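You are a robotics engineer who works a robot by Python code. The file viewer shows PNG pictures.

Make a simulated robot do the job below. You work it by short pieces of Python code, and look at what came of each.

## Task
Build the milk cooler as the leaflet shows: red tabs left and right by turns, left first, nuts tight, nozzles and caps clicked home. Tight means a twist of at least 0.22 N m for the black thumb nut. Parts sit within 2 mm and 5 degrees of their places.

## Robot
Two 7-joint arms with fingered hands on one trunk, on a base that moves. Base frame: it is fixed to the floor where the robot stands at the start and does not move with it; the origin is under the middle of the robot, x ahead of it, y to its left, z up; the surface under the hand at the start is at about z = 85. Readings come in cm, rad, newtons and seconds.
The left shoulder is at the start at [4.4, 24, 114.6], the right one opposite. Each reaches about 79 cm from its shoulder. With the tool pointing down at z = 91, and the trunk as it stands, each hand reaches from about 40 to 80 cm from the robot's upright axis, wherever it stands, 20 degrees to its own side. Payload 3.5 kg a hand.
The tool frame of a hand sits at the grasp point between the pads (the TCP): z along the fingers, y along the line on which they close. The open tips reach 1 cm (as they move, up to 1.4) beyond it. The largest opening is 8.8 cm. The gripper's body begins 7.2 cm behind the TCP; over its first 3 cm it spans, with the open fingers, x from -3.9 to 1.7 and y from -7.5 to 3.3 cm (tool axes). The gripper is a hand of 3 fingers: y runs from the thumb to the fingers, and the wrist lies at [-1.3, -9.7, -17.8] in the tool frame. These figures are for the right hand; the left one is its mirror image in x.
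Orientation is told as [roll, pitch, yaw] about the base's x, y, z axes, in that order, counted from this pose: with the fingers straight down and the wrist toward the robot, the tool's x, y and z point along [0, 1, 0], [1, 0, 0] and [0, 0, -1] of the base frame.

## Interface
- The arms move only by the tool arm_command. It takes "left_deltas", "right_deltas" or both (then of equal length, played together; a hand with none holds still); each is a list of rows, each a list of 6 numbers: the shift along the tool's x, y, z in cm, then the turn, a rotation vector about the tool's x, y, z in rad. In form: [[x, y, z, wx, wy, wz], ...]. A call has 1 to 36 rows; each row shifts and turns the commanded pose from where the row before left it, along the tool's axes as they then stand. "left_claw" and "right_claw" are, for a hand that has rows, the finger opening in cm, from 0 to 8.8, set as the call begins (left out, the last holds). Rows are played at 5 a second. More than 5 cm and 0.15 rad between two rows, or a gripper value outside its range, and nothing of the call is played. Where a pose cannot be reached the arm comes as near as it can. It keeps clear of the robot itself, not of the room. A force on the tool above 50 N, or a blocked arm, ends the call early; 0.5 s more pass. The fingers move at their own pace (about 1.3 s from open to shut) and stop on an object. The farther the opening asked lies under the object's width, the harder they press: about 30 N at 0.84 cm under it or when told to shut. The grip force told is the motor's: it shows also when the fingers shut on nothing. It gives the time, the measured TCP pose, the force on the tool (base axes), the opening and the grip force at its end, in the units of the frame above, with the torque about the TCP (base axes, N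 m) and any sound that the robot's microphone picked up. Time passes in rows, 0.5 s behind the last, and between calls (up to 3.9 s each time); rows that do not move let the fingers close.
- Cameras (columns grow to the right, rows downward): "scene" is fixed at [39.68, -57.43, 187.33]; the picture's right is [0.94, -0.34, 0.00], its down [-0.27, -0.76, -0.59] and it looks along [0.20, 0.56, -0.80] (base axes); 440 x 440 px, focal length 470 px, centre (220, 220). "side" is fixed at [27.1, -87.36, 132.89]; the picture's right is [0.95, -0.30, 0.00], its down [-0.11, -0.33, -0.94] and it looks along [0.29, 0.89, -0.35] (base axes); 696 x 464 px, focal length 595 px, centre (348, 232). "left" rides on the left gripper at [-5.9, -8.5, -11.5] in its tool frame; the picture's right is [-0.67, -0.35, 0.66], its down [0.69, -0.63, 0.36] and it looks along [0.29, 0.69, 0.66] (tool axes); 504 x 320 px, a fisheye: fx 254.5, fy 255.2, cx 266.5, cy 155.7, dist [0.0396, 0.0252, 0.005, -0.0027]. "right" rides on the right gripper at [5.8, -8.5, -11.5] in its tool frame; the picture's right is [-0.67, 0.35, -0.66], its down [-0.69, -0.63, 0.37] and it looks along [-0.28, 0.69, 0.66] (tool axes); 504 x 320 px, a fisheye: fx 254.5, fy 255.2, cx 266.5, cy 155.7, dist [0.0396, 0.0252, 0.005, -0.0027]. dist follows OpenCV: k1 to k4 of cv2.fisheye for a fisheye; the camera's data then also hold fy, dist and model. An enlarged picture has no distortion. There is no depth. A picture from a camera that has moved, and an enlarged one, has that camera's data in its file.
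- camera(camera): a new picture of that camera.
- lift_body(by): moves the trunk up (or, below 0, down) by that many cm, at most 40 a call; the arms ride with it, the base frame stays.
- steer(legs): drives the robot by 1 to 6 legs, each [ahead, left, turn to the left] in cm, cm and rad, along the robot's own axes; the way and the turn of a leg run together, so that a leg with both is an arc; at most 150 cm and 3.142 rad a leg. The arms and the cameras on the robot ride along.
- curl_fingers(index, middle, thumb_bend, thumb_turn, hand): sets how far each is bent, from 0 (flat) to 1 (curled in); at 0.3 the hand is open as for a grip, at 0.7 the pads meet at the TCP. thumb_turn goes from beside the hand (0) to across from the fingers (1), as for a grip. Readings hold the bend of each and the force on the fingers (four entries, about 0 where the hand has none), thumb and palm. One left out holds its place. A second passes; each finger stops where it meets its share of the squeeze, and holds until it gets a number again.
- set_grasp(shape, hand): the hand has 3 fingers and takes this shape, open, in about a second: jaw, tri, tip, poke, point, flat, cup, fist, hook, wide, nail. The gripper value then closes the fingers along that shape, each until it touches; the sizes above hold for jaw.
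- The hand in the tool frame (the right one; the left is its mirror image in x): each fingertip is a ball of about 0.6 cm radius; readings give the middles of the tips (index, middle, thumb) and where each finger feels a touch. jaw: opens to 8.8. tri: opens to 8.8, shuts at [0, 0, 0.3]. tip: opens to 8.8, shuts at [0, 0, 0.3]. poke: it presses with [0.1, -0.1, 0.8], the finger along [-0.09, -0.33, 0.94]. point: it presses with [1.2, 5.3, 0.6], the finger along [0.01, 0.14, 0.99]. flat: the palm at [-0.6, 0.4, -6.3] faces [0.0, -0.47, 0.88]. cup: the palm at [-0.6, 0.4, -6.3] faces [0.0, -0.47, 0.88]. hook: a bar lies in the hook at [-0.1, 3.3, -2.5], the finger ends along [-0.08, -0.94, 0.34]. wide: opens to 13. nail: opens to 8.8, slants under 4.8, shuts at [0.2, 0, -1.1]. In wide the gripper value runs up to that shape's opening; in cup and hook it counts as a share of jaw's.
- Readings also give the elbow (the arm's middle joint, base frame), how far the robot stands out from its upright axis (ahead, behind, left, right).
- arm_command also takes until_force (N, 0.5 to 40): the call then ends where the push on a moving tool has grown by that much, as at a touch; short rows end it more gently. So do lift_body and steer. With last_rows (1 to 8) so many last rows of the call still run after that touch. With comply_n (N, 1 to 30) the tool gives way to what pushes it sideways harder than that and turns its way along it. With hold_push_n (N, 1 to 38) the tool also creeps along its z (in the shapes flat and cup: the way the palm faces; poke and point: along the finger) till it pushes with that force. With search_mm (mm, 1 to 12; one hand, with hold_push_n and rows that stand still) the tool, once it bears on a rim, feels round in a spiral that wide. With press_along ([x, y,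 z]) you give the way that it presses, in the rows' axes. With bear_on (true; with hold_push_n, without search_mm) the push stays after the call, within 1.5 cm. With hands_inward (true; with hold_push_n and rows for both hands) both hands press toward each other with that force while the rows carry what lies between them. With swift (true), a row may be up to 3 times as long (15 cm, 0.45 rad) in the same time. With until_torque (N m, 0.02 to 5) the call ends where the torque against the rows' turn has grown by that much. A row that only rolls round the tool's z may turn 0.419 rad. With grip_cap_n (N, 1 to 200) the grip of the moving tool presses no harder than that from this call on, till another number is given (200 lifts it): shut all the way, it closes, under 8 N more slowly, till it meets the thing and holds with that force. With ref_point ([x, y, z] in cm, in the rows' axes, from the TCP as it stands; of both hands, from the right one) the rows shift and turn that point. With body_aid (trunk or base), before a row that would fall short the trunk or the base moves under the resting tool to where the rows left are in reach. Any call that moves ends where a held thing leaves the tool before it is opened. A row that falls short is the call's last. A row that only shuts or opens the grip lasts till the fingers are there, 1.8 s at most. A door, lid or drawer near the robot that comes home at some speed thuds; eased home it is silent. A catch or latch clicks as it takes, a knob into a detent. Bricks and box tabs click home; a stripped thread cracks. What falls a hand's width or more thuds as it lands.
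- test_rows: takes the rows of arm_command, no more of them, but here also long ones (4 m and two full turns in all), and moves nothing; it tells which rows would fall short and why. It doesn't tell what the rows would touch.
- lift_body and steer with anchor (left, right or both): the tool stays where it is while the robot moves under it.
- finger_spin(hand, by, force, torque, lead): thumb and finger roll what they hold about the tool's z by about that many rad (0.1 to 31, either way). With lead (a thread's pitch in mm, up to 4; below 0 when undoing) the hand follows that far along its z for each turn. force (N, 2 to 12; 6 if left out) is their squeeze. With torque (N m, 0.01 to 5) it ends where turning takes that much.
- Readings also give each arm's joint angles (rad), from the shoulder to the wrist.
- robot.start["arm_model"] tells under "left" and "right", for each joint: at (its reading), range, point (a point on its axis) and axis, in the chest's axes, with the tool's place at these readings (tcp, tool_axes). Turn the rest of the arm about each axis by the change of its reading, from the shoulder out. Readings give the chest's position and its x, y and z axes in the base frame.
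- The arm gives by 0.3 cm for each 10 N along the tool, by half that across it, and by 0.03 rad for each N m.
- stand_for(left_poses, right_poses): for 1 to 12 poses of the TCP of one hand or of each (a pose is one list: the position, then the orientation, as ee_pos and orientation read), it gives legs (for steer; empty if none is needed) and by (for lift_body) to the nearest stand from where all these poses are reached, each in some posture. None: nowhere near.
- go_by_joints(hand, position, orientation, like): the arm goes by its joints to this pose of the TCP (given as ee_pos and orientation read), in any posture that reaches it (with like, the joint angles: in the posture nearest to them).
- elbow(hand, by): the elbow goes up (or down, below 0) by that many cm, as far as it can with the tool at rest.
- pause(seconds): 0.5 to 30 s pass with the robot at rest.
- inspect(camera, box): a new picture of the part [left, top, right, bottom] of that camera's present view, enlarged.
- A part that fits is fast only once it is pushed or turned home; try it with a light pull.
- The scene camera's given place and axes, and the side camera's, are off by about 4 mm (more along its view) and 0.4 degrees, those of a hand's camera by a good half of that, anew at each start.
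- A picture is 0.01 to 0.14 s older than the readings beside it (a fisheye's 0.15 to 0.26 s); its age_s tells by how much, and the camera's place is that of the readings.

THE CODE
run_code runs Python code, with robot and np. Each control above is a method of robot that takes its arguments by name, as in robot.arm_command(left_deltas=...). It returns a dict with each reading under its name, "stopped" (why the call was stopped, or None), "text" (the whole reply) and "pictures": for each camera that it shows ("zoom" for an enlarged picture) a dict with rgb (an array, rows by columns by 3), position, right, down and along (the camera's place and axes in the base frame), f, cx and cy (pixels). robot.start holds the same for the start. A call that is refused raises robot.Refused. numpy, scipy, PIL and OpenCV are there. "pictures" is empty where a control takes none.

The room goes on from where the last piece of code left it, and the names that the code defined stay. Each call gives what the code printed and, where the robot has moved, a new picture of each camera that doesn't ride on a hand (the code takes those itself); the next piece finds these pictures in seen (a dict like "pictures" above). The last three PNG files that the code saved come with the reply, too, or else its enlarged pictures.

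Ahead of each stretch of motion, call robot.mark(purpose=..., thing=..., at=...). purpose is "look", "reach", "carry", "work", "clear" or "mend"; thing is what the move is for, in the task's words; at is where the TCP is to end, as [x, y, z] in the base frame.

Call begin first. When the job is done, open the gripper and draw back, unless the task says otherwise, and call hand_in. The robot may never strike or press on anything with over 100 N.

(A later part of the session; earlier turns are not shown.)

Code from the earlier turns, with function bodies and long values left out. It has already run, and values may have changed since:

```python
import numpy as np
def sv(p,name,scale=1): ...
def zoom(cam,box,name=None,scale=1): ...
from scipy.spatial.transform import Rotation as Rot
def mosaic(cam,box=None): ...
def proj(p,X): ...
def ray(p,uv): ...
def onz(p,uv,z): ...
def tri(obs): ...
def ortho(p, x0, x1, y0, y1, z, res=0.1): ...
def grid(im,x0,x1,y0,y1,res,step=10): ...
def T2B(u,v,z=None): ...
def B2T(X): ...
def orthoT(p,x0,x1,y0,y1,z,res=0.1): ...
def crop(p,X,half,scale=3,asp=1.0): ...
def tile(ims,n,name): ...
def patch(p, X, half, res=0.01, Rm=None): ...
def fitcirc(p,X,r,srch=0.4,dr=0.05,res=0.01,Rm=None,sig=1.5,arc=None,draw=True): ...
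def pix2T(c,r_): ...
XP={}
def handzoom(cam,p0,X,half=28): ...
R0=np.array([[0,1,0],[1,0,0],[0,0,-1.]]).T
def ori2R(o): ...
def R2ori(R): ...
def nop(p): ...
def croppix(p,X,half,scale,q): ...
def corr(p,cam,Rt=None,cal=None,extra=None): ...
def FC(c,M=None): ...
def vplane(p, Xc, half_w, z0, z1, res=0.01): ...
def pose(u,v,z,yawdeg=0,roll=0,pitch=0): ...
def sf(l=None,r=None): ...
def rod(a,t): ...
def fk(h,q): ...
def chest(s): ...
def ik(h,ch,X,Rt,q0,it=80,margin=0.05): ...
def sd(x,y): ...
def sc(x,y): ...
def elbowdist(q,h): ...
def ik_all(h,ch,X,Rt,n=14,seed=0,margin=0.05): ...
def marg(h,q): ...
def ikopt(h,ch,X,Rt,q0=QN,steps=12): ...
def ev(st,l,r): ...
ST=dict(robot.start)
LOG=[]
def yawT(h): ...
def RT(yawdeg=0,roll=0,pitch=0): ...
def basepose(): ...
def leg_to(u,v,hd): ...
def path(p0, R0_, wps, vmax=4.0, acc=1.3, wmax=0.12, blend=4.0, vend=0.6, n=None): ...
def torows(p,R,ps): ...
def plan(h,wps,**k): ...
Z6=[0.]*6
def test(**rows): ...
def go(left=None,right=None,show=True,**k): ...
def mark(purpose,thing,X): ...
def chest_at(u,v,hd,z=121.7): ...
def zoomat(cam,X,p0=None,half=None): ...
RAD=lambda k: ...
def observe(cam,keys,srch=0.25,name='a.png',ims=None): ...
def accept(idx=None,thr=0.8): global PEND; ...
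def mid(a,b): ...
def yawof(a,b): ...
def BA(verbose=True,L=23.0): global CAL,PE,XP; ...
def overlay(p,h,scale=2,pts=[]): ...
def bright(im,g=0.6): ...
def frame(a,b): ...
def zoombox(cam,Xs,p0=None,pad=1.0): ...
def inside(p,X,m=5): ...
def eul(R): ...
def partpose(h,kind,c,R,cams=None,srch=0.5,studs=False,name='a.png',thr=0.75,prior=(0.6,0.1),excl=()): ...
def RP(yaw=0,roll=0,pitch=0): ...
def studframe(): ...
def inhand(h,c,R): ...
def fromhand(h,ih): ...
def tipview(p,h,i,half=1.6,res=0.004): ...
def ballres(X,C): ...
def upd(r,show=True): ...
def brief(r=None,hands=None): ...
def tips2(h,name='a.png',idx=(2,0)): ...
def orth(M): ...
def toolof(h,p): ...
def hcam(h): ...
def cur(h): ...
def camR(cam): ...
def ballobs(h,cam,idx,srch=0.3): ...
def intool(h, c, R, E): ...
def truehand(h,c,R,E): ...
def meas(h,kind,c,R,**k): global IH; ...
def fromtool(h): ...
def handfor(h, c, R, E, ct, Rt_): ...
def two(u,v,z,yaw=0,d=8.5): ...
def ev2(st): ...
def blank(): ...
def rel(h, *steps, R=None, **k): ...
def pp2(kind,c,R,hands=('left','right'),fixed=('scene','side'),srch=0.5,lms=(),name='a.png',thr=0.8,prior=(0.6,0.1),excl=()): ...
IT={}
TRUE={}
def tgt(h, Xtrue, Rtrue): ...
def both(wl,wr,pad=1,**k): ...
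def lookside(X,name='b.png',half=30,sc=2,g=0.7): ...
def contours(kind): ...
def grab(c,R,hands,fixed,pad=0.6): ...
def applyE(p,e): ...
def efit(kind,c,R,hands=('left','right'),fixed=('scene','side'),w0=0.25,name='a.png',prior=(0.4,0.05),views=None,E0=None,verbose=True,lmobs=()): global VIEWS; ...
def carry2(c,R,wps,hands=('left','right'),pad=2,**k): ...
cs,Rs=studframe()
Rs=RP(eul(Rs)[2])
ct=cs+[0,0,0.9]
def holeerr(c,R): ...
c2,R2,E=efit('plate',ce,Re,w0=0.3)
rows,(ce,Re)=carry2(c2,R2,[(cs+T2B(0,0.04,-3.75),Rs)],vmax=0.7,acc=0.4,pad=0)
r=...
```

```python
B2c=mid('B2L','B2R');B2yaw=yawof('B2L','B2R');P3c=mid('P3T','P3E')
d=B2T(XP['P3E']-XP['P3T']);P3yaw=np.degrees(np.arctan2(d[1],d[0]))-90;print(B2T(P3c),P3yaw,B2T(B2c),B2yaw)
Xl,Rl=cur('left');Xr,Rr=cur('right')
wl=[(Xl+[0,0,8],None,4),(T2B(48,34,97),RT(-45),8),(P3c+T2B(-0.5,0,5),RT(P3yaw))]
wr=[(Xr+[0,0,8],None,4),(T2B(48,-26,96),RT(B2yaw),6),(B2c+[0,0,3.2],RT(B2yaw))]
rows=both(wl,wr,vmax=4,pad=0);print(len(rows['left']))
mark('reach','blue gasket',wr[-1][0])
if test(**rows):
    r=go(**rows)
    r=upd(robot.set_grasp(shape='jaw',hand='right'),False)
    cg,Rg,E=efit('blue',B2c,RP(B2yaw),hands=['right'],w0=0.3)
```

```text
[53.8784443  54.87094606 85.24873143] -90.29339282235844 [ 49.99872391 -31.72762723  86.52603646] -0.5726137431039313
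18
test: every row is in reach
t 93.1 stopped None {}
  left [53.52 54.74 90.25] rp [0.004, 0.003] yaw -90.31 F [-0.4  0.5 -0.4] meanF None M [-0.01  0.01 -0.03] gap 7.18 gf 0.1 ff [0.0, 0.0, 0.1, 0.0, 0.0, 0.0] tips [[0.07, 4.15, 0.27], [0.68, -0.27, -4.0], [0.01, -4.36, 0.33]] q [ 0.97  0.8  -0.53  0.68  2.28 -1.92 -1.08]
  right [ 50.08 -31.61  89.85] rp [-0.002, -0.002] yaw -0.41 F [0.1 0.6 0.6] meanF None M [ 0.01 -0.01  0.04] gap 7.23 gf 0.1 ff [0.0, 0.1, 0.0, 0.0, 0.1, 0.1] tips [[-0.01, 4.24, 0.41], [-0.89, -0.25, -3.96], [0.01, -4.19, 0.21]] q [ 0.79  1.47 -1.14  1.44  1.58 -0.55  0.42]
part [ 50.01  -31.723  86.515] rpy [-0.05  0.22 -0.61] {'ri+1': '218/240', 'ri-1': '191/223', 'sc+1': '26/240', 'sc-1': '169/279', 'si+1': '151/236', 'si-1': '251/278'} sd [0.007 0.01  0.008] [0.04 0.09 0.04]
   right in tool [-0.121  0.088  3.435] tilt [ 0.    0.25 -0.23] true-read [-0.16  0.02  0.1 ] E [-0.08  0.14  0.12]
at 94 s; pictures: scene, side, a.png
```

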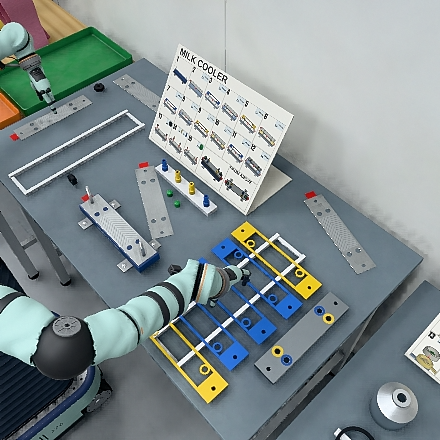

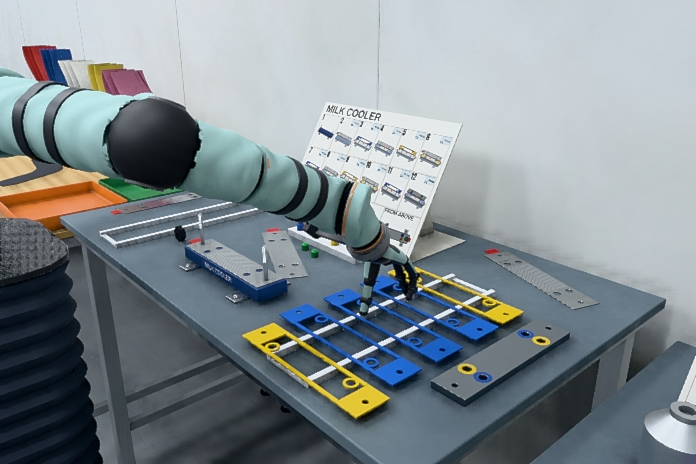

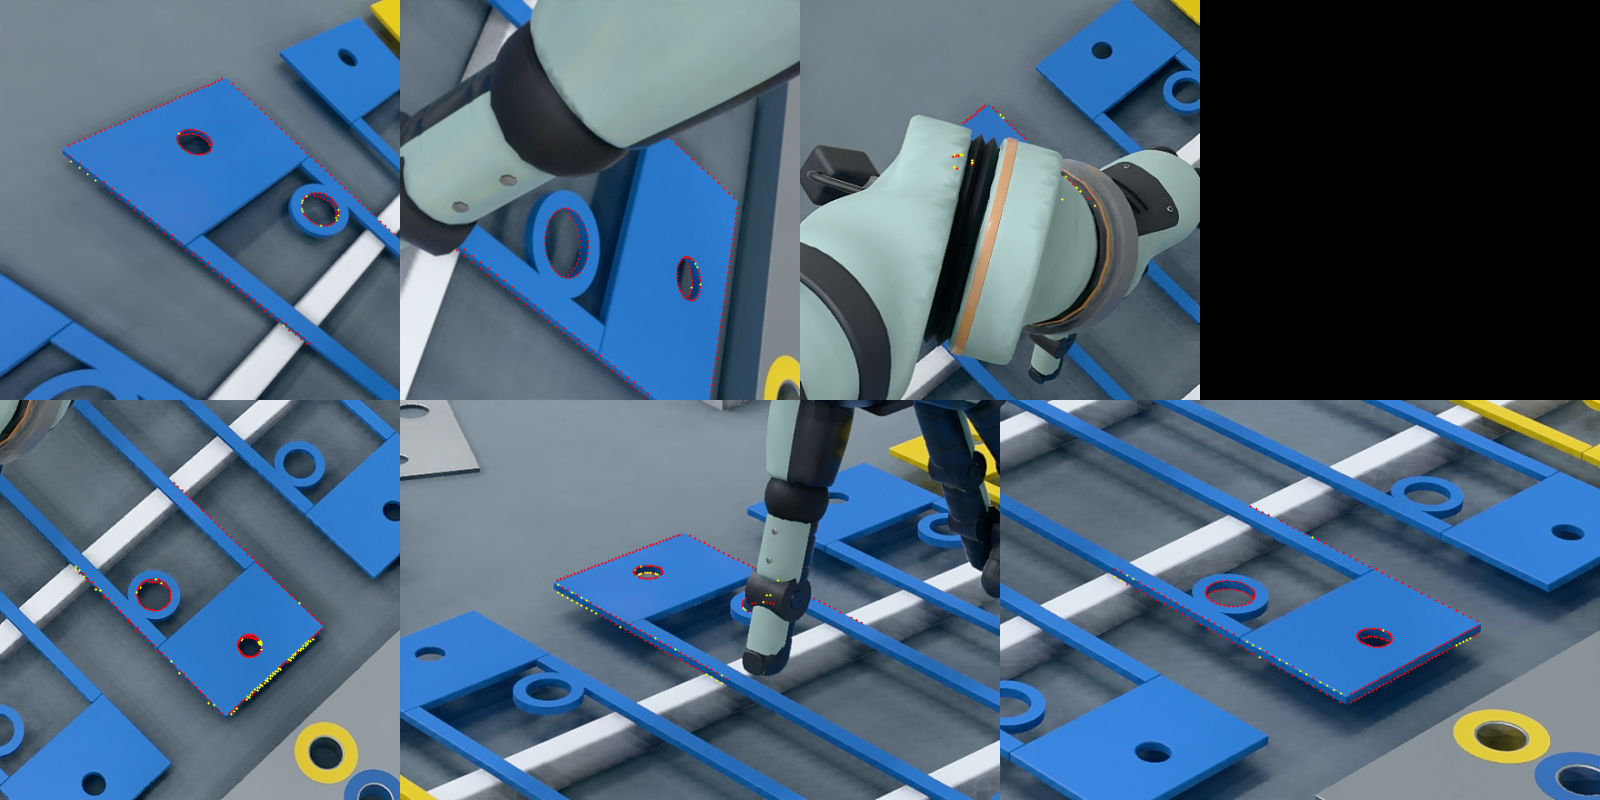

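```python
ACT=['right']
def toolmove(h,want,vmax=1.0,pad=2,extra=0.05,yaw=True):
    t,Ri=IT[h];d=t-np.array(want)+[0,0,extra];X,Rh=cur(h)
    a=Rot.from_matrix(R0@Ri).as_euler('xyz')[2] if yaw else 0
    return torows(X,Rh,path(X,Rh,[(X+Rh@(d*[1,1,0.35]),Rot.from_euler('z',a).as_matrix()@Rh,0.6),(X+Rh@d,None)],vmax=vmax))+[Z6]*pad
mark('reach','blue gasket',cg+[0,0,0.05])
r=go(right=toolmove('right',[-0.08,-0.04,0.05]),right_claw=6.7)
cg,Rg,E=efit('blue',cg,Rg,hands=['right'],w0=0.15,name=None)
if abs(IT['right'][0][2]-0.05)<0.09:
    r=go(right=[Z6,Z6],right_claw=0,grip_cap_n=11)
    mark('carry','blue gasket',cg+[0,0,1])
    r=go(right=[[0,0,-0.3,0,0,0],[0,0,-0.6,0,0,0],Z6,Z6,Z6])
    cg,Rg,E=efit('blue',cg+[0,0,0.9],Rg,hands=['right'],w0=0.35)
```

```text
t 95.7 stopped None {}
  right [ 50.02 -31.64  86.42] rp [-0.002, -0.002] yaw -0.41 F [-0.3 -0.2 -0.1] meanF [ 0.39 -0.32  0.3 ] M [ 0.02 -0.04  0.  ] gap 6.79 gf 0.1 ff [0.0, 0.0, 0.1, 0.0, 0.0, 0.0] tips [[0.42, 4.08, 0.32], [-0.89, 3.83, 0.24], [0.01, -4.08, 0.18]] q [ 0.75  1.4  -1.14  1.36  1.54 -0.49  0.39]
part [ 50.151 -31.736  86.517] rpy [-0.04  0.19 -0.01] {'ri+1': '203/240', 'ri-1': '199/227', 'sc+1': '126/240', 'sc-1': '158/279', 'si+1': '172/236', 'si-1': '254/278'} sd [0.006 0.009 0.008] [0.04 0.08 0.03]
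   right in tool [-0.046  0.201 -0.062] tilt [0.02 0.19 0.38] true-read [-0.07 -0.05  0.03] E [0.01 0.11 0.05]
at 96 s; pictures: scene, side, 663_zoom.png, 664_zoom.png, 665_zoom.png
```

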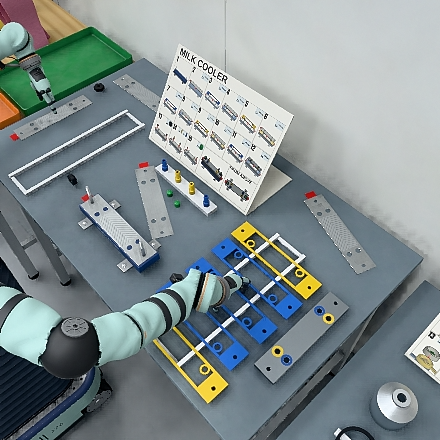

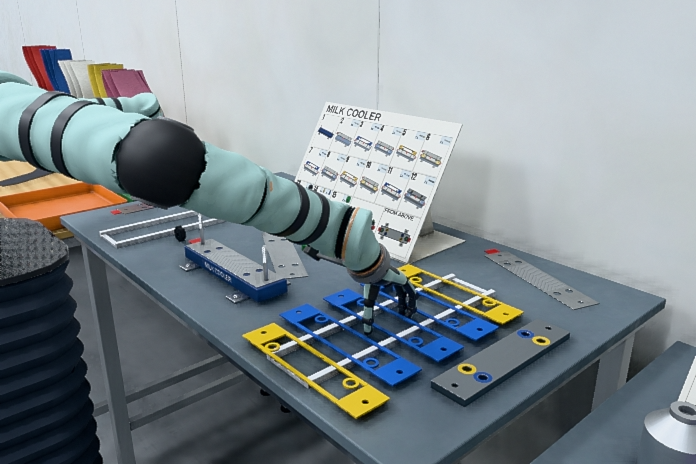

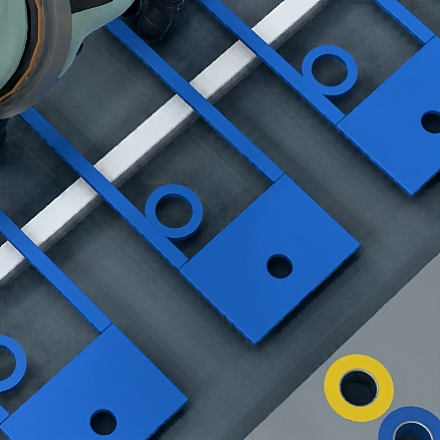

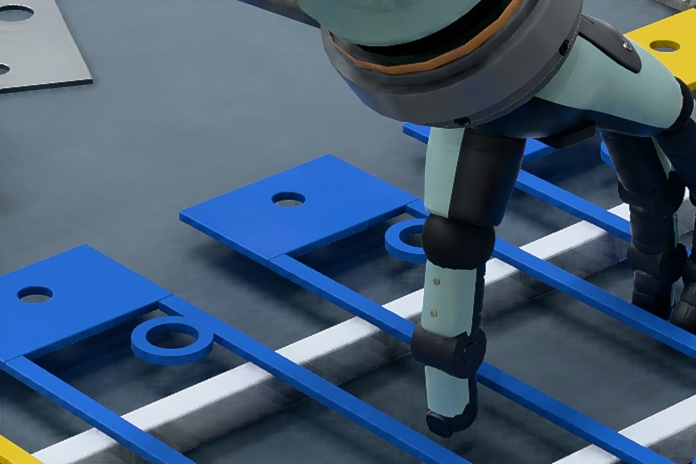

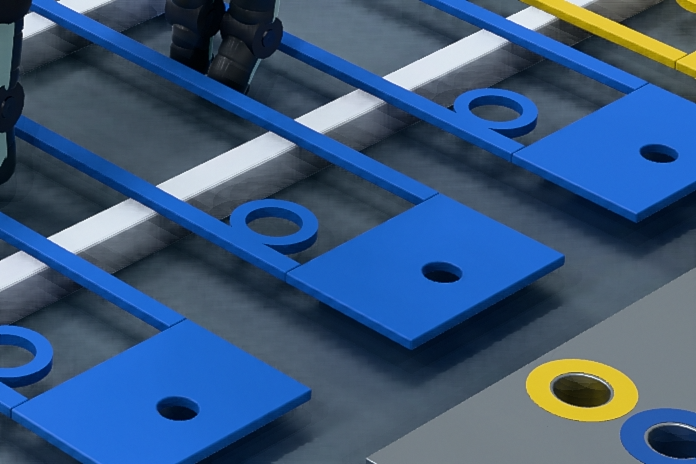

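```python
import inspect as _ins
brief()
print(cg, eul(Rg), IT['right'])
```

```text
t 95.7 stopped None {}
  right [ 50.02 -31.64  86.42] rp [-0.002, -0.002] yaw -0.41 F [-0.3 -0.2 -0.1] meanF [ 0.39 -0.32  0.3 ] M [ 0.02 -0.04  0.  ] gap 6.79 gf 0.1 ff [0.0, 0.0, 0.1, 0.0, 0.0, 0.0] tips [[0.42, 4.08, 0.32], [-0.89, 3.83, 0.24], [0.01, -4.08, 0.18]] q [ 0.75  1.4  -1.14  1.36  1.54 -0.49  0.39]
[58.64614465 -9.10639268 86.5168737 ] [-0.03700049  0.1891143  -0.01489058] (array([-0.04630153,  0.20121084, -0.06245578]), array([[ 6.60669586e-03,  9.99978139e-01, -2.68798521e-04],
       [ 9.99972691e-01, -6.60576911e-03,  3.31374161e-03],
       [ 3.31189355e-03, -2.90684063e-04, -9.99994473e-01]]))
at 96 s; pictures: none, as the robot has not moved
```

```python
mark('reach','blue gasket',cur('right')[0])
go(right=[[0.0,0.2,-0.09,0,0,0]],show=False)
r=go(right=[Z6]*3,right_claw=0,grip_cap_n=11)
mark('carry','blue gasket',cs+[0,0,-5])
r=go(right=rel('right',(0,0,1.2),vmax=1.5)+[Z6]*2)
cg,Rg,E=efit('blue',cg+[0,0,1.2],Rg,hands=('right',))
```

```text
t 97.7 stopped None {'right_touch': [[0.74, 2.82, -3.03], None, [0.08, -1.92, 0.12]]}
  right [ 50.31 -31.81  86.58] rp [-0.002, -0.002] yaw -0.41 F [-0.1 -0.3 -0.2] meanF [-0.01  0.06 -0.1 ] M [0.04 0.01 0.  ] gap 4.08 gf 11.6 ff [3.0, 0.0, 0.1, 0.0, 3.1, 0.0] tips [[0.51, 2.36, 0.29], [-0.94, 2.75, 0.25], [0.05, -2.39, 0.15]] q [ 0.76  1.4  -1.14  1.36  1.55 -0.5   0.38]
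t 98.9 stopped stopped in row 4 (right hand): the held thing left the tool; the commanded pose is now the measured one {}
  right [ 50.54 -31.62  87.76] rp [-0.002, -0.002] yaw -0.41 F [0.  0.8 0.3] meanF [ 0.55 -0.42  0.48] M [ 0.02  0.01 -0.01] gap 0.82 gf 0.1 ff [0.1, 0.0, 0.0, 0.0, 0.0, 0.1] tips [[0.44, 0.85, 0.45], [-0.91, 1.15, 0.24], [0.0, -1.02, 0.19]] q [ 0.77  1.42 -1.14  1.38  1.56 -0.52  0.39]
part [ 50.214 -31.73   87.824] rpy [ 1.14 -0.38  0.51] {'ri+1': '15/240', 'ri-1': '31/219', 'sc+1': '3/240', 'sc-1': '18/278', 'si+1': '7/236', 'si-1': '17/278'} sd [0.029 0.024 0.034] [0.19 0.28 0.16]
   right in tool [-0.043 -0.185 -0.094] tilt [ 1.2  -0.28  0.82] true-read [-0.14 -0.07 -0.03] E [0.06 0.04 0.02]
at 99 s; pictures: scene, side, a.png
```

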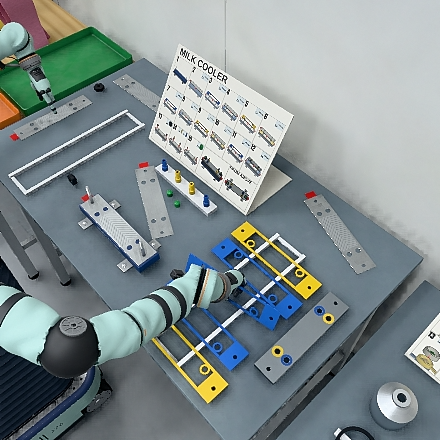

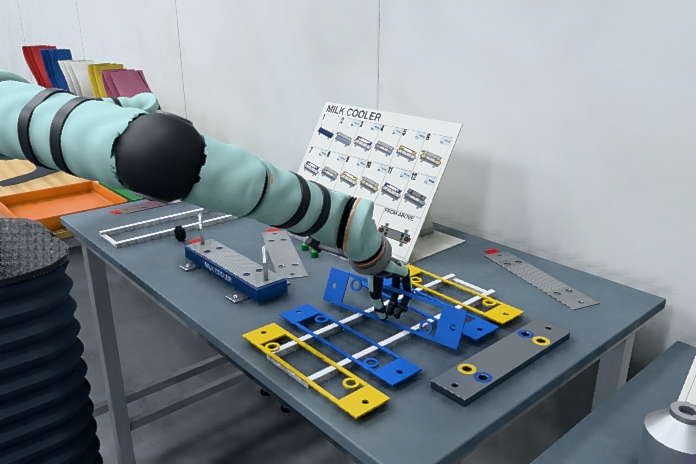

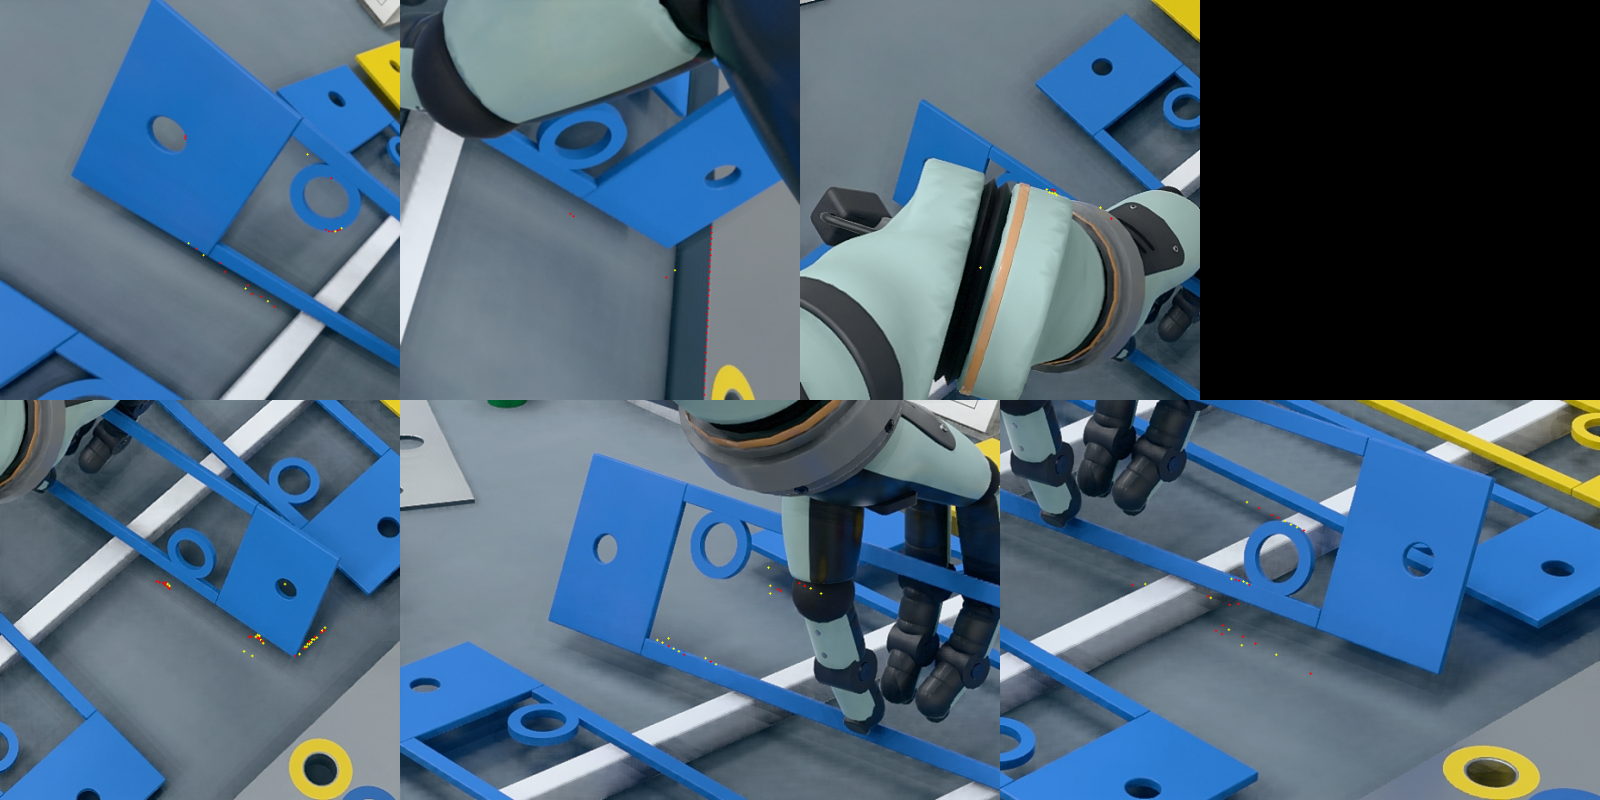

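```python
print({k:ST[k] for k in ST if 'left' in k and ('tip' in k or 'open' in k)})
mark('mend','blue gasket',cur('right')[0]+[0,0,0.3])
r=go(right=rel('right',(0.1,0,0.3),vmax=1.0)+[Z6]*5,right_claw=7.5,grip_cap_n=7)
cg,Rg,E=efit('blue',T2B(50.6,-31.74,86.52),RP(0,0,0),hands=('right',),w0=0.8,prior=(1.0,0.08))
```

```text
{'left_fingertips': [[0.07, 4.15, 0.27], [0.68, -0.27, -4.0], [0.01, -4.36, 0.33]]}
t 101.1 stopped None {}
  right [ 50.4  -31.76  87.99] rp [-0.002, -0.002] yaw -0.41 F [ 1.  -0.5 -0.6] meanF [0.14 0.06 0.08] M [ 0.01 -0.    0.01] gap 7.67 gf 0.0 ff [0.1, 0.0, 0.0, 0.1, 0.0, 0.0] tips [[0.47, 4.36, 0.27], [-0.88, 4.44, 0.37], [-0.01, -4.37, 0.3]] q [ 0.77  1.42 -1.13  1.38  1.57 -0.53  0.39]
part [ 51.241 -31.758  86.467] rpy [0.07 2.18 3.48] {'ri+1': '22/241', 'ri-1': '16/239', 'sc+1': '12/239', 'sc-1': '17/279', 'si+1': '17/236', 'si-1': '26/278'} sd [0.023 0.021 0.025] [0.16 0.24 0.11]
   right in tool [0.209 0.791 1.413] tilt [0.19 2.28 3.83] true-read [ 0.05 -0.2  -0.11] E [ 0.08 -0.02  0.01]
at 101 s; pictures: scene, side, a.png
```

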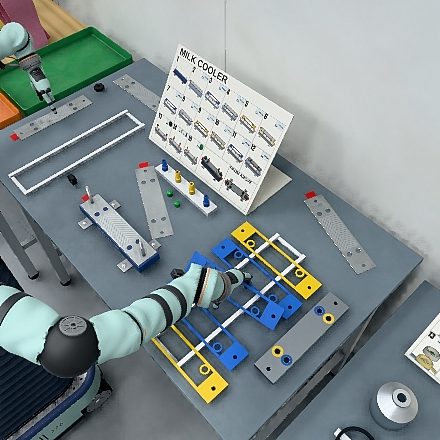

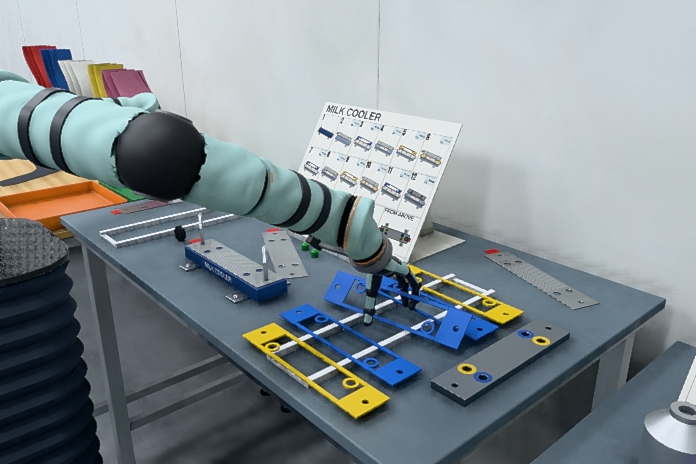

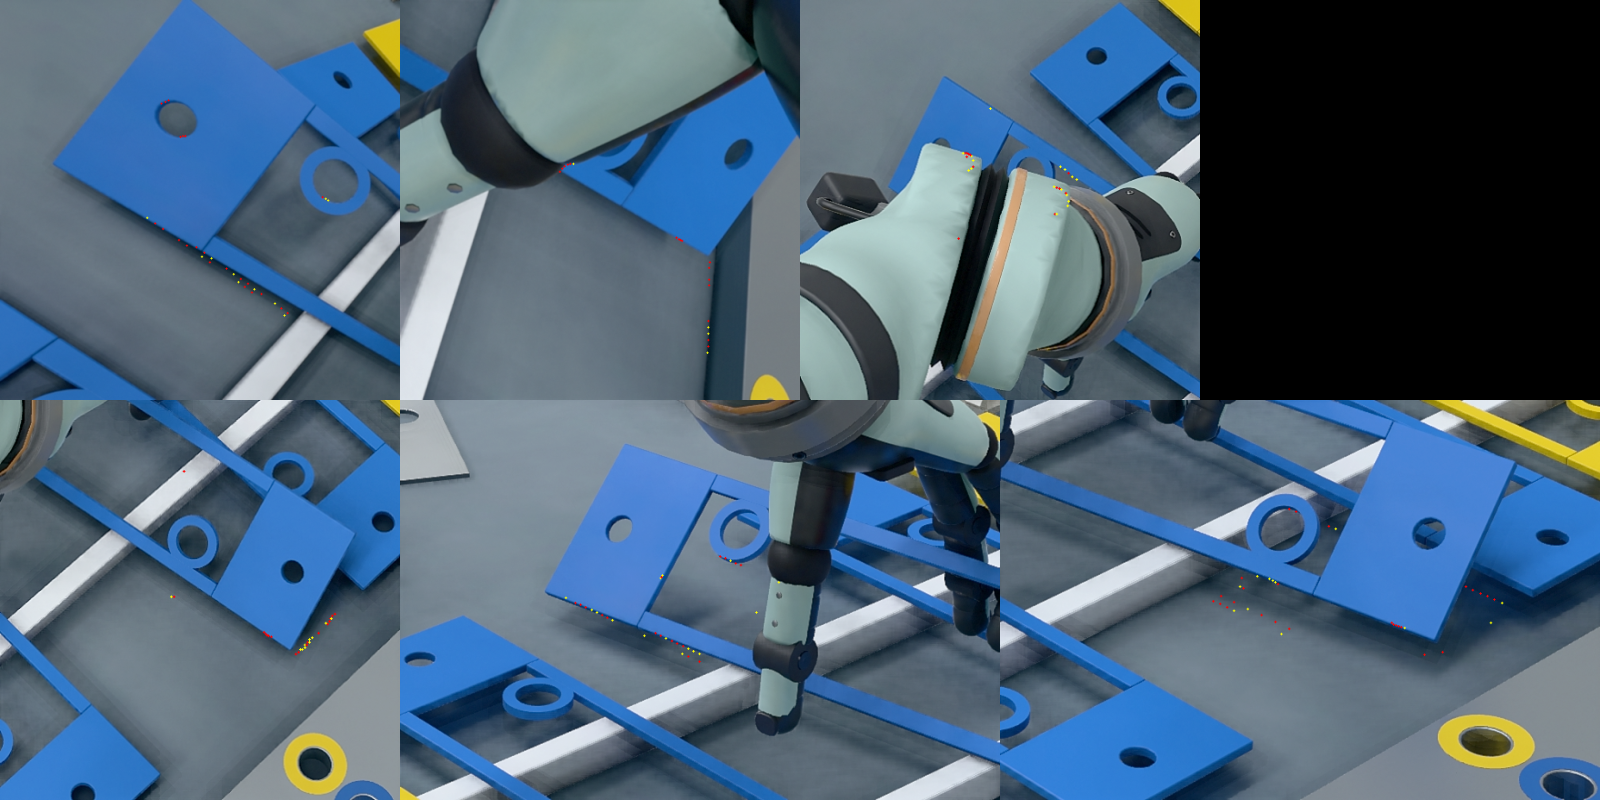

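```python
best=[]
for pit in (-30,-38):
    for u0 in (51.2,51.8):
        R_=RP(0,0,0)@Rot.from_euler('y',np.radians(pit)).as_matrix()
        c_=T2B(u0,-31.74,86.25+2.9*np.sin(np.radians(-pit))+0.22)
        c2,R2,E=efit('blue',c_,R_,hands=('right',),w0=0.6,prior=(1.0,0.15),views=None,name='a.png')
        print('  near edge',B2T(c2+R2@np.array([-2.9,0,-0.27])).round(2),'far',B2T(c2+R2@np.array([2.9,0,-0.27])).round(2))
```

```text
part [ 51.717 -31.816  87.805] rpy [ -2.94 -40.26   3.35] {'ri+1': '8/190', 'ri-1': '16/209', 'sc+1': '6/239', 'sc-1': '14/279', 'si+1': '30/240', 'si-1': '42/280'} sd [0.017 0.027 0.021] [0.29 0.62 0.09]
   right in tool [0.036 1.167 0.211] tilt [ -2.77 -40.14   3.55] true-read [ 0.15 -0.09  0.02] E [0.17 0.1  0.14]
  near edge [ 49.68 -31.95  85.72] far [ 54.1  -31.69  89.47]
part [ 51.991 -31.779  87.981] rpy [ -1.41 -38.81   1.74] {'ri+1': '7/190', 'ri-1': '7/208', 'sc+1': '15/239', 'sc-1': '19/279', 'si+1': '10/240', 'si-1': '26/280'} sd [0.015 0.025 0.026] [0.39 0.81 0.09]
   right in tool [0.111 1.457 0.088] tilt [ -1.25 -38.69   1.97] true-read [ 0.14 -0.12  0.08] E [0.16 0.06 0.19]
  near edge [ 49.9  -31.85  85.95] far [ 54.42 -31.71  89.59]
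part [ 51.399 -31.788  88.576] rpy [  2.4  -42.22   0.55] {'ri+1': '4/189', 'ri-1': '17/208', 'sc+1': '14/240', 'sc-1': '17/279', 'si+1': '7/206', 'si-1': '21/244'} sd [0.021 0.026 0.03 ] [0.39 0.78 0.12]
   right in tool [ 0.279  0.865 -0.704] tilt [  2.58 -42.11   0.77] true-read [ 0.14 -0.3  -0.12] E [ 0.17 -0.12 -0.  ]
  near edge [ 49.43 -31.8   86.43] far [ 53.73 -31.75  90.32]
part [ 52.138 -31.727  88.16 ] rpy [-1.020e+00 -4.096e+01 -4.000e-02] {'ri+1': '5/189', 'ri-1': '10/208', 'sc+1': '33/239', 'sc-1': '17/279', 'si+1': '9/205', 'si-1': '27/281'} sd [0.018 0.025 0.027] [0.32 0.74 0.1 ]
   right in tool [ 0.104  1.625 -0.24 ] tilt [ -0.88 -40.85   0.18] true-read [ 0.12 -0.06 -0.07] E [0.14 0.11 0.05]
  near edge [ 50.13 -31.73  86.05] far [ 54.51 -31.73  89.86]
at 101 s; pictures: a.png
```

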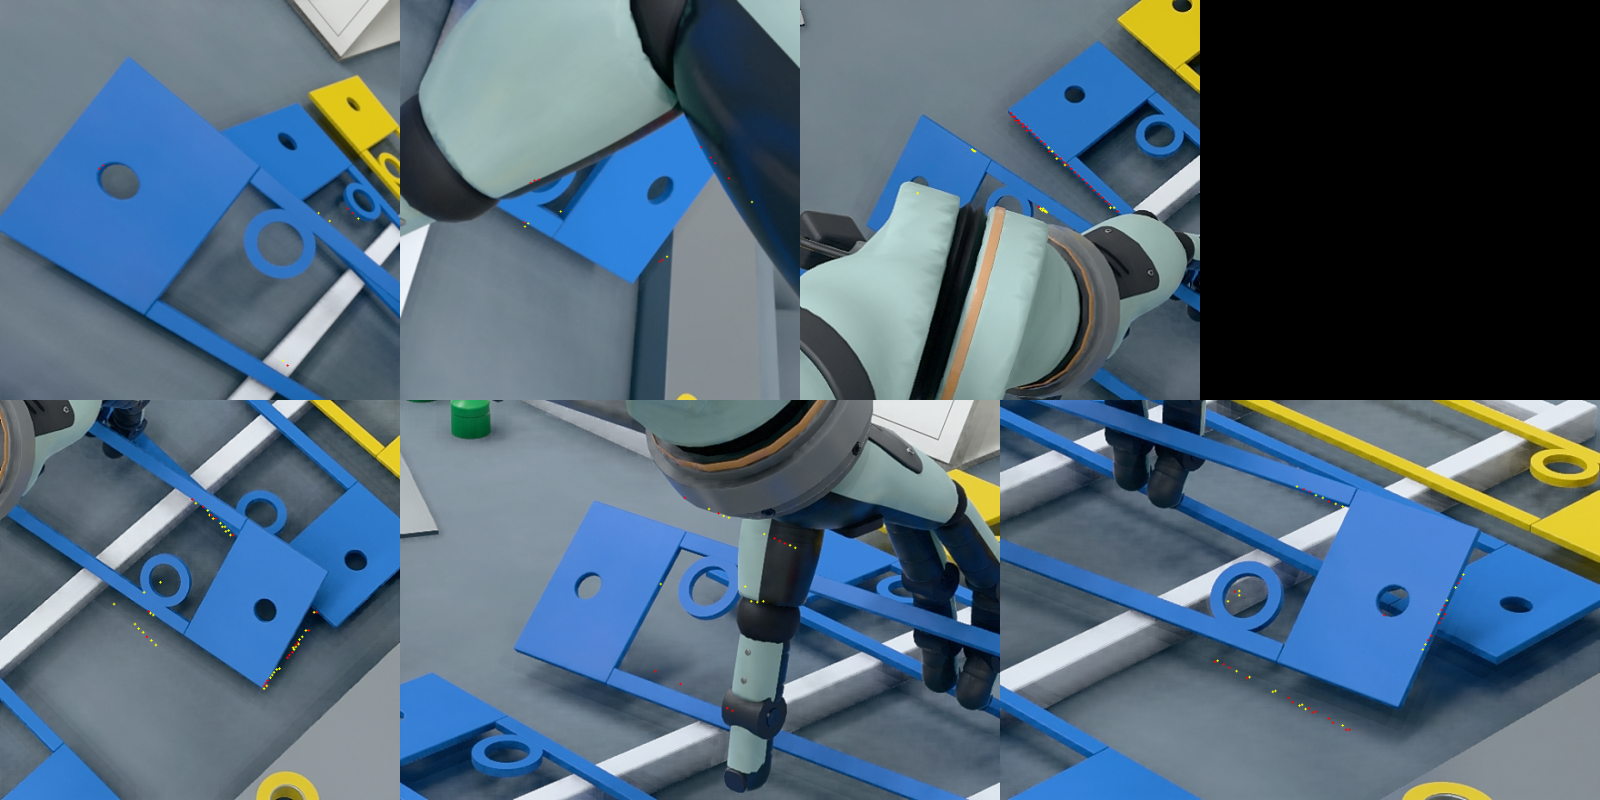

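```python
V=VIEWS
print([(p['cam'],p['sg'],p['rgb'].shape) for p in V])
def P_(i,x,y,x0,y0):
    p=V[i];H_=p['rgb'].shape[0];s=H_/400.;return p,((x-x0)*s,(y-y0)*s)
```

```text
[('right', 1, (504, 504, 3)), ('right', -1, (504, 504, 3)), ('scene', 1, (440, 440, 3)), ('scene', -1, (440, 440, 3)), ('side', 1, (464, 696, 3)), ('side', -1, (464, 696, 3))]
at 101 s; pictures: none, as the robot has not moved
```

```python
for nm,obs in dict(NL=[P_(0,0,230,0,0),P_(4,514,651,400,400)],FL=[P_(0,128,58,0,0),P_(4,594,502,400,400),P_(2,921,115,800,0)],
   NR=[P_(1,632,281,400,0),P_(5,1398,706,1000,400),P_(3,264,687,0,400)],FR=[P_(5,1478,528,1000,400),P_(3,325,568,0,400)]).items():
    X,e=tri(obs);print(nm,B2T(X).round(2),np.round(e,2))
```

```text
NL [ 46.99 -19.38  86.61] [0.14 0.14]
FL [ 51.34 -18.27  90.28] [0.21 0.08 0.13]
NR [ 51.68 -44.49  86.54] [0.03 0.03 0.05]
FR [ 55.97 -43.55  90.28] [0.06 0.06]
at 101 s; pictures: none, as the robot has not moved
```

```python
X,Rh=cur('right')
mark('mend','blue gasket',X+T2B(1.9,0.3,0.7))
rows=plan('right',[(X+T2B(1.9,0.3,0),RT(9),0.4),(X+T2B(1.9,0.3,0.7),RT(10))],vmax=1.2)
r=go(right=rows+[Z6],show=False)
upd(robot.set_grasp(shape='nail',hand='right'))
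cg,Rg,E=efit('blue',T2B(52.2,-31.4,86.6),RP(10.5,0,0),hands=('right',),w0=0.6,prior=(1.0,0.08))
```

```text
t 103.0 stopped None {}
  right [ 52.39 -31.44  88.69] rp [0.0, 0.007] yaw 9.90 F [ 0.2 -0.3 -1. ] meanF None M [ 0.01 -0.    0.  ] gap 8.32 gf 0.0 ff [0.0, 0.0, 0.1, 0.0, 0.1, 0.1] tips [[0.02, 4.98, 0.18], [-0.68, -0.25, -3.88], [0.0, -4.97, 0.08]] q [ 0.77  1.34 -1.03  1.22  1.92 -0.65 -0.1 ]
part [ 52.073 -31.213  86.625] rpy [-1.31  0.35  9.24] {'ri+1': '221/242', 'ri-1': '180/216', 'sc+1': '78/239', 'sc-1': '156/279', 'si+1': '195/235', 'si-1': '232/278'} sd [0.006 0.009 0.008] [0.05 0.08 0.03]
   right in tool [ 0.254 -0.128  2.1  ] tilt [-1.4   0.04 -0.78] true-read [-0.14 -0.    0.03] E [-0.11  0.13  0.06]
at 103 s; pictures: scene, side, a.png
```

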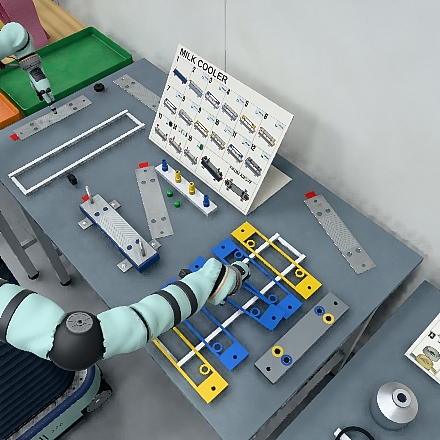

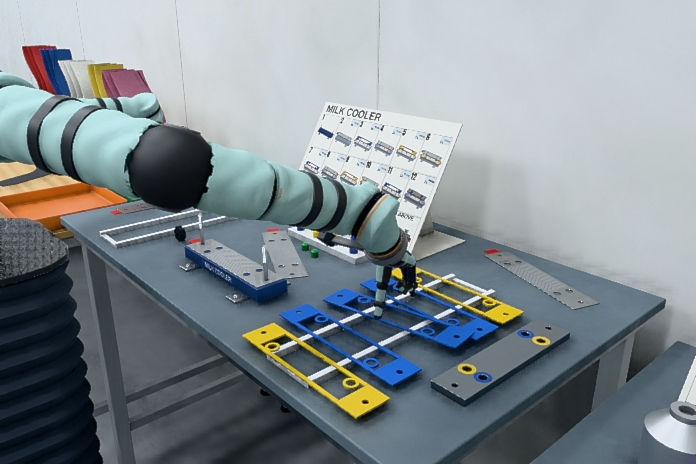

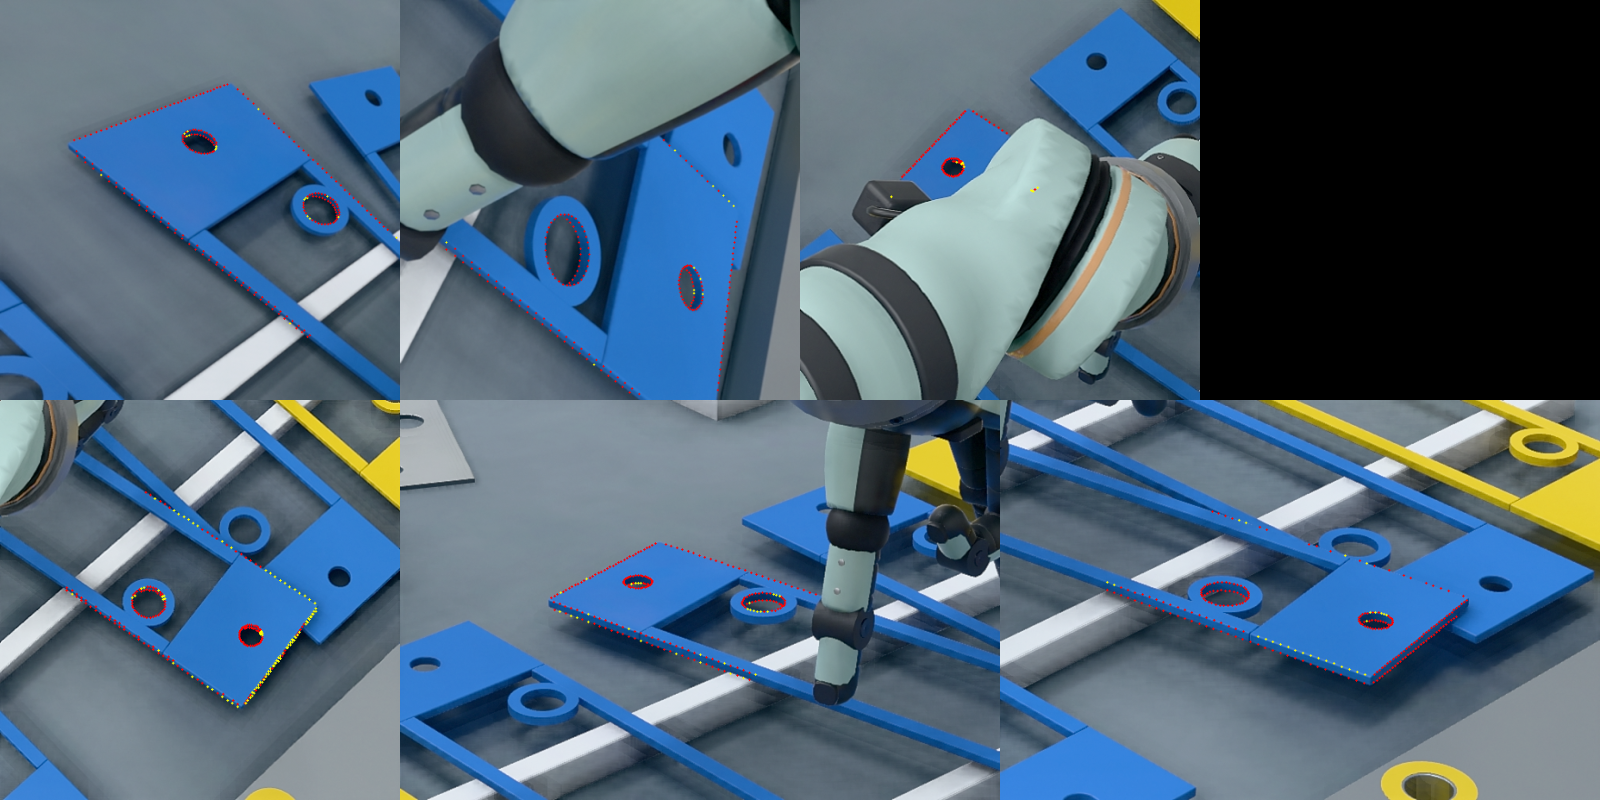

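```python
print(type(LOG),len(LOG),type(LOG[-1]))
for L in LOG:
    try:
        t=L['right_fingertips']
        if t[1][2]<-3: print(round(L['time'],1) if 'time' in L else '', L.get('right_opening',L.get('right_gripper')), t, L.get('right_touch'))
    except Exception as e: pass
print(list(ST.keys()))
keep=(dict(IT),dict(TRUE))
c3,R3,_=efit('blue',T2B(58.9,-31.7,86.52),RP(0,0,0),hands=(),w0=0.4,name=None)
c4,R4,_=efit('yellow',T2B(66.2,-31.4,86.52),RP(0,0,0),hands=(),w0=0.5,name=None)
c5,R5,_=efit('blue',T2B(41.2,-31.6,86.52),RP(0,0,0),hands=(),w0=0.5,name=None)
c6,R6,_=efit('yellow',T2B(33.1,-33.4,86.52),RP(0,0,0),hands=(),w0=0.5)
```

```text
<class 'list'> 55 <class 'dict'>
 None [[0.16, 0.47, 0.46], [-0.88, -0.25, -3.54], [0.93, 0.19, -3.25]] None
 None [[0.14, -0.07, 0.2], [-0.88, -0.34, -4.07], [0.43, -0.28, -3.39]] None
 None [[0.17, 0.0, 0.23], [-0.88, -0.34, -4.07], [0.43, -0.28, -3.39]] None
 None [[0.17, 0.0, 0.23], [-0.88, -0.34, -4.07], [0.43, -0.28, -3.39]] [[0.51, 0.18, 0.9], None, None]
 None [[0.19, 0.1, 0.3], [-0.88, -0.34, -4.07], [0.43, -0.28, -3.39]] [[-0.09, 0.28, 0.88], None, None]
 None [[0.2, -0.03, 0.17], [-0.88, -0.34, -4.07], [0.43, -0.28, -3.39]] None
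 None [[0.03, 4.92, 0.11], [-0.88, -0.34, -4.07], [-0.03, -4.77, 0.2]] None
 None [[0.04, 3.5, -0.5], [-0.88, -0.34, -4.07], [-0.04, -3.51, -0.59]] None
 None [[0.03, 2.69, -0.75], [-0.81, -0.25, -4.68], [-0.01, -2.7, -0.78]] [[0.06, 3.28, -1.66], None, [0.04, -2.58, -1.32]]
 None [[0.1, 2.07, -1.03], [-0.83, -0.43, -4.22], [0.07, -1.95, -1.24]] [[0.1, 2.74, -1.79], [-0.94, 2.39, -1.89], [-0.12, -3.12, -2.03]]
 None [[0.1, 2.07, -1.03], [-0.64, -0.31, -4.13], [0.07, -1.95, -1.24]] [[0.13, 2.65, -1.7], [-0.92, 2.61, -1.93], [0.0, -3.11, -2.05]]
 None [[0.1, 2.07, -1.03], [-0.64, -0.31, -4.13], [0.07, -1.95, -1.24]] [[0.09, 2.71, -1.75], [-1.03, 2.58, -1.88], [-0.13, -3.15, -2.1]]
 None [[0.1, 2.07, -1.03], [-0.81, -0.24, -4.12], [0.07, -1.95, -1.24]] [[0.1, 2.59, -1.65], [-0.98, 2.57, -1.9], [-0.18, -3.1, -2.12]]
 None [[0.01, 3.13, -0.93], [-0.89, -0.25, -3.96], [0.04, -3.38, -1.01]] [None, None, [0.02, -2.93, -1.31]]
 None [[-0.01, 4.24, 0.41], [-0.89, -0.25, -3.96], [0.01, -4.19, 0.21]] None
 None [[-0.01, 4.24, 0.41], [-0.89, -0.25, -3.96], [0.01, -4.19, 0.21]] None
 None [[0.02, 4.98, 0.18], [-0.68, -0.25, -3.88], [0.0, -4.97, 0.08]] None
['stopped', 'text', 'time_s', 'left_ee_pos', 'left_orientation', 'left_force', 'left_moment', 'left_finger_gap', 'left_gripper_force', 'left_shape', 'left_bend', 'left_finger forces', 'left_fingertips', 'left_joint angles', 'left_elbow', 'right_ee_pos', 'right_orientation', 'right_force', 'right_moment', 'right_finger_gap', 'right_gripper_force', 'right_shape', 'right_bend', 'right_finger forces', 'right_fingertips', 'right_joint angles', 'right_elbow', 'trunk travel left (down, up)', 'robot x, y, heading', 'stands out', 'chest position', 'chest axes', 'pictures', 'arm_model', "left joints allow a turn about the tool's z of", 'stopped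 in row 6 (left hand)', 'stopped in row 4 (left hand)', 'stopped in row 18 (left hand)', "right joints allow a turn about the tool's z of", 'stopped in row 4 (right hand)']
part [ 58.862 -31.69   86.517] rpy [-0.04  0.14 -0.13] {'sc+1': '160/241', 'sc-1': '135/280', 'si+1': '94/236', 'si-1': '210/277'} sd [0.006 0.009 0.009] [0.06 0.13 0.04]
part [ 66.173 -31.416  86.516] rpy [-0.04  0.15 -0.12] {'sc+1': '183/240', 'sc-1': '187/279', 'si+1': '77/235', 'si-1': '238/276'} sd [0.006 0.009 0.009] [0.05 0.11 0.04]
part [ 41.126 -31.552  86.519] rpy [-0.04  0.22 -0.13] {'sc+1': '40/240', 'sc-1': '159/277', 'si+1': '200/237', 'si-1': '259/280'} sd [0.006 0.01  0.009] [0.05 0.12 0.04]
part [ 33.059 -33.327  86.52 ] rpy [-0.04  0.09 -0.13] {'sc+1': '7/238', 'sc-1': '161/274', 'si+1': '199/238', 'si-1': '267/279'} sd [0.005 0.01  0.009] [0.06 0.12 0.04]
at 103 s; pictures: a.png
```

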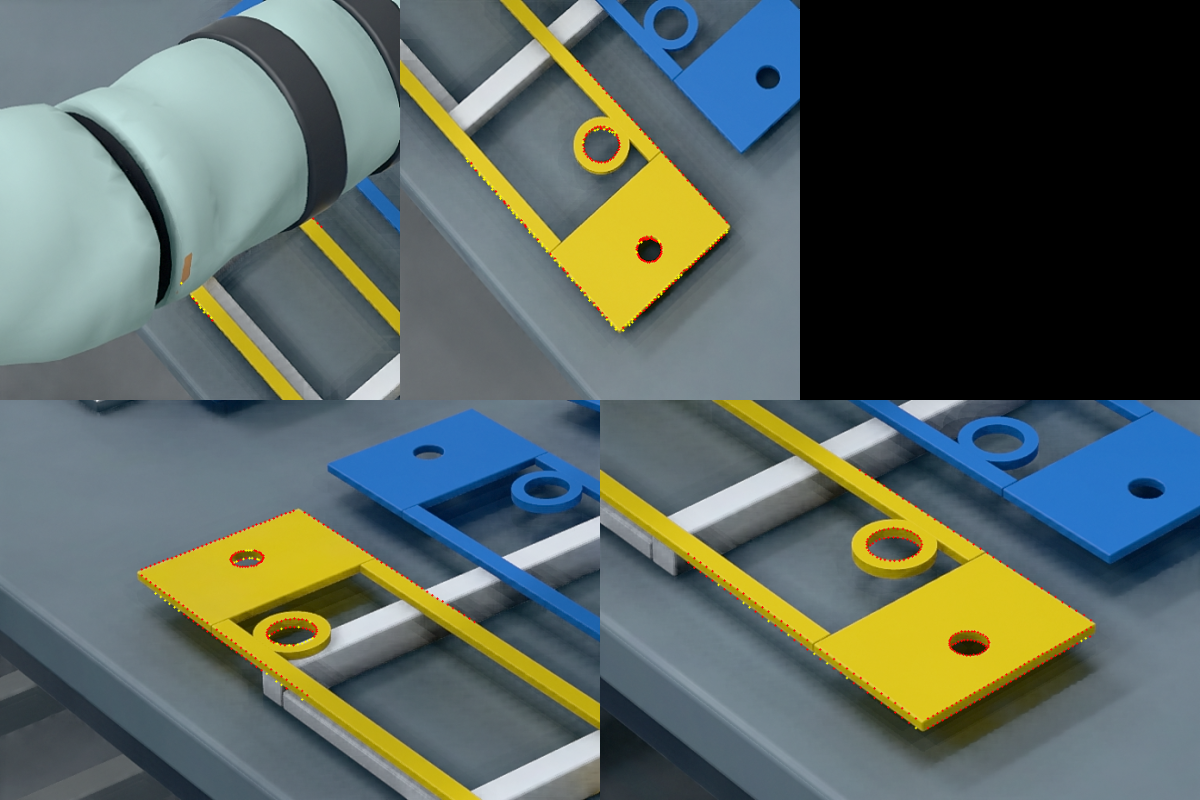

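```python
IT.update(keep[0]);TRUE.update(keep[1])
yg=eul(Rg)[2];Rflat=RP(yg,0,0)
def ptg(h,c,Rp,dx,dy,z,yaw):
    X=c+Rp@np.array([dx,dy,0]);X[2]=z
    return tgt(h,X,RT(yaw))
A,Ra=ptg('right',cg,Rflat,-0.22,0,87.1,yg)
B,_=ptg('right',cg,Rflat,-0.22,0,86.45,yg)
C,_=ptg('right',cg,Rflat,-1.3,0,85.85,yg)
Dd,_=ptg('right',cg,Rflat,-1.5,0,85.38,yg)
mark('reach','blue gasket',Dd)
rows=plan('right',[(A,Ra,0.3),(B,Ra,0.15),(C,Ra,0.2),(Dd,Ra)],vmax=1.0)
print(len(rows))
r=go(right=rows+[Z6]*2,right_claw=5.8,grip_cap_n=7,until_force=5)
cg,Rg,E=efit('blue',cg+Rflat@np.array([-1.4,0,-0.1]),Rflat,hands=('right',),w0=0.6,prior=(1.0,0.08))
```

```text
5
t 105.2 stopped None {}
  right [ 50.76 -31.38  85.36] rp [-0.002, -0.005] yaw 9.50 F [ 0.2 -0.8 -0.2] meanF [ 0.07 -0.09 -0.09] M [ 0.01  0.01 -0.01] gap 5.82 gf 0.1 ff [0.2, 0.0, 0.0, 0.0, 0.2, 0.0] tips [[0.03, 3.57, -0.47], [-0.65, -0.41, -3.98], [0.01, -3.62, -0.57]] q [ 0.69  1.33 -1.03  1.24  1.87 -0.54 -0.12]
part [ 50.582 -31.182  86.554] rpy [0.64 5.41 7.16] {'ri+1': '69/241', 'ri-1': '24/211', 'sc+1': '18/241', 'sc-1': '18/280', 'si+1': '33/235', 'si-1': '37/277'} sd [0.014 0.021 0.018] [0.1  0.16 0.08]
   right in tool [ 0.174  0.113 -1.301] tilt [ 0.48  5.75 -2.4 ] true-read [-0.25  0.01 -0.11] E [-0.07  0.18 -0.07]
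at 105 s; pictures: scene, side, a.png
```

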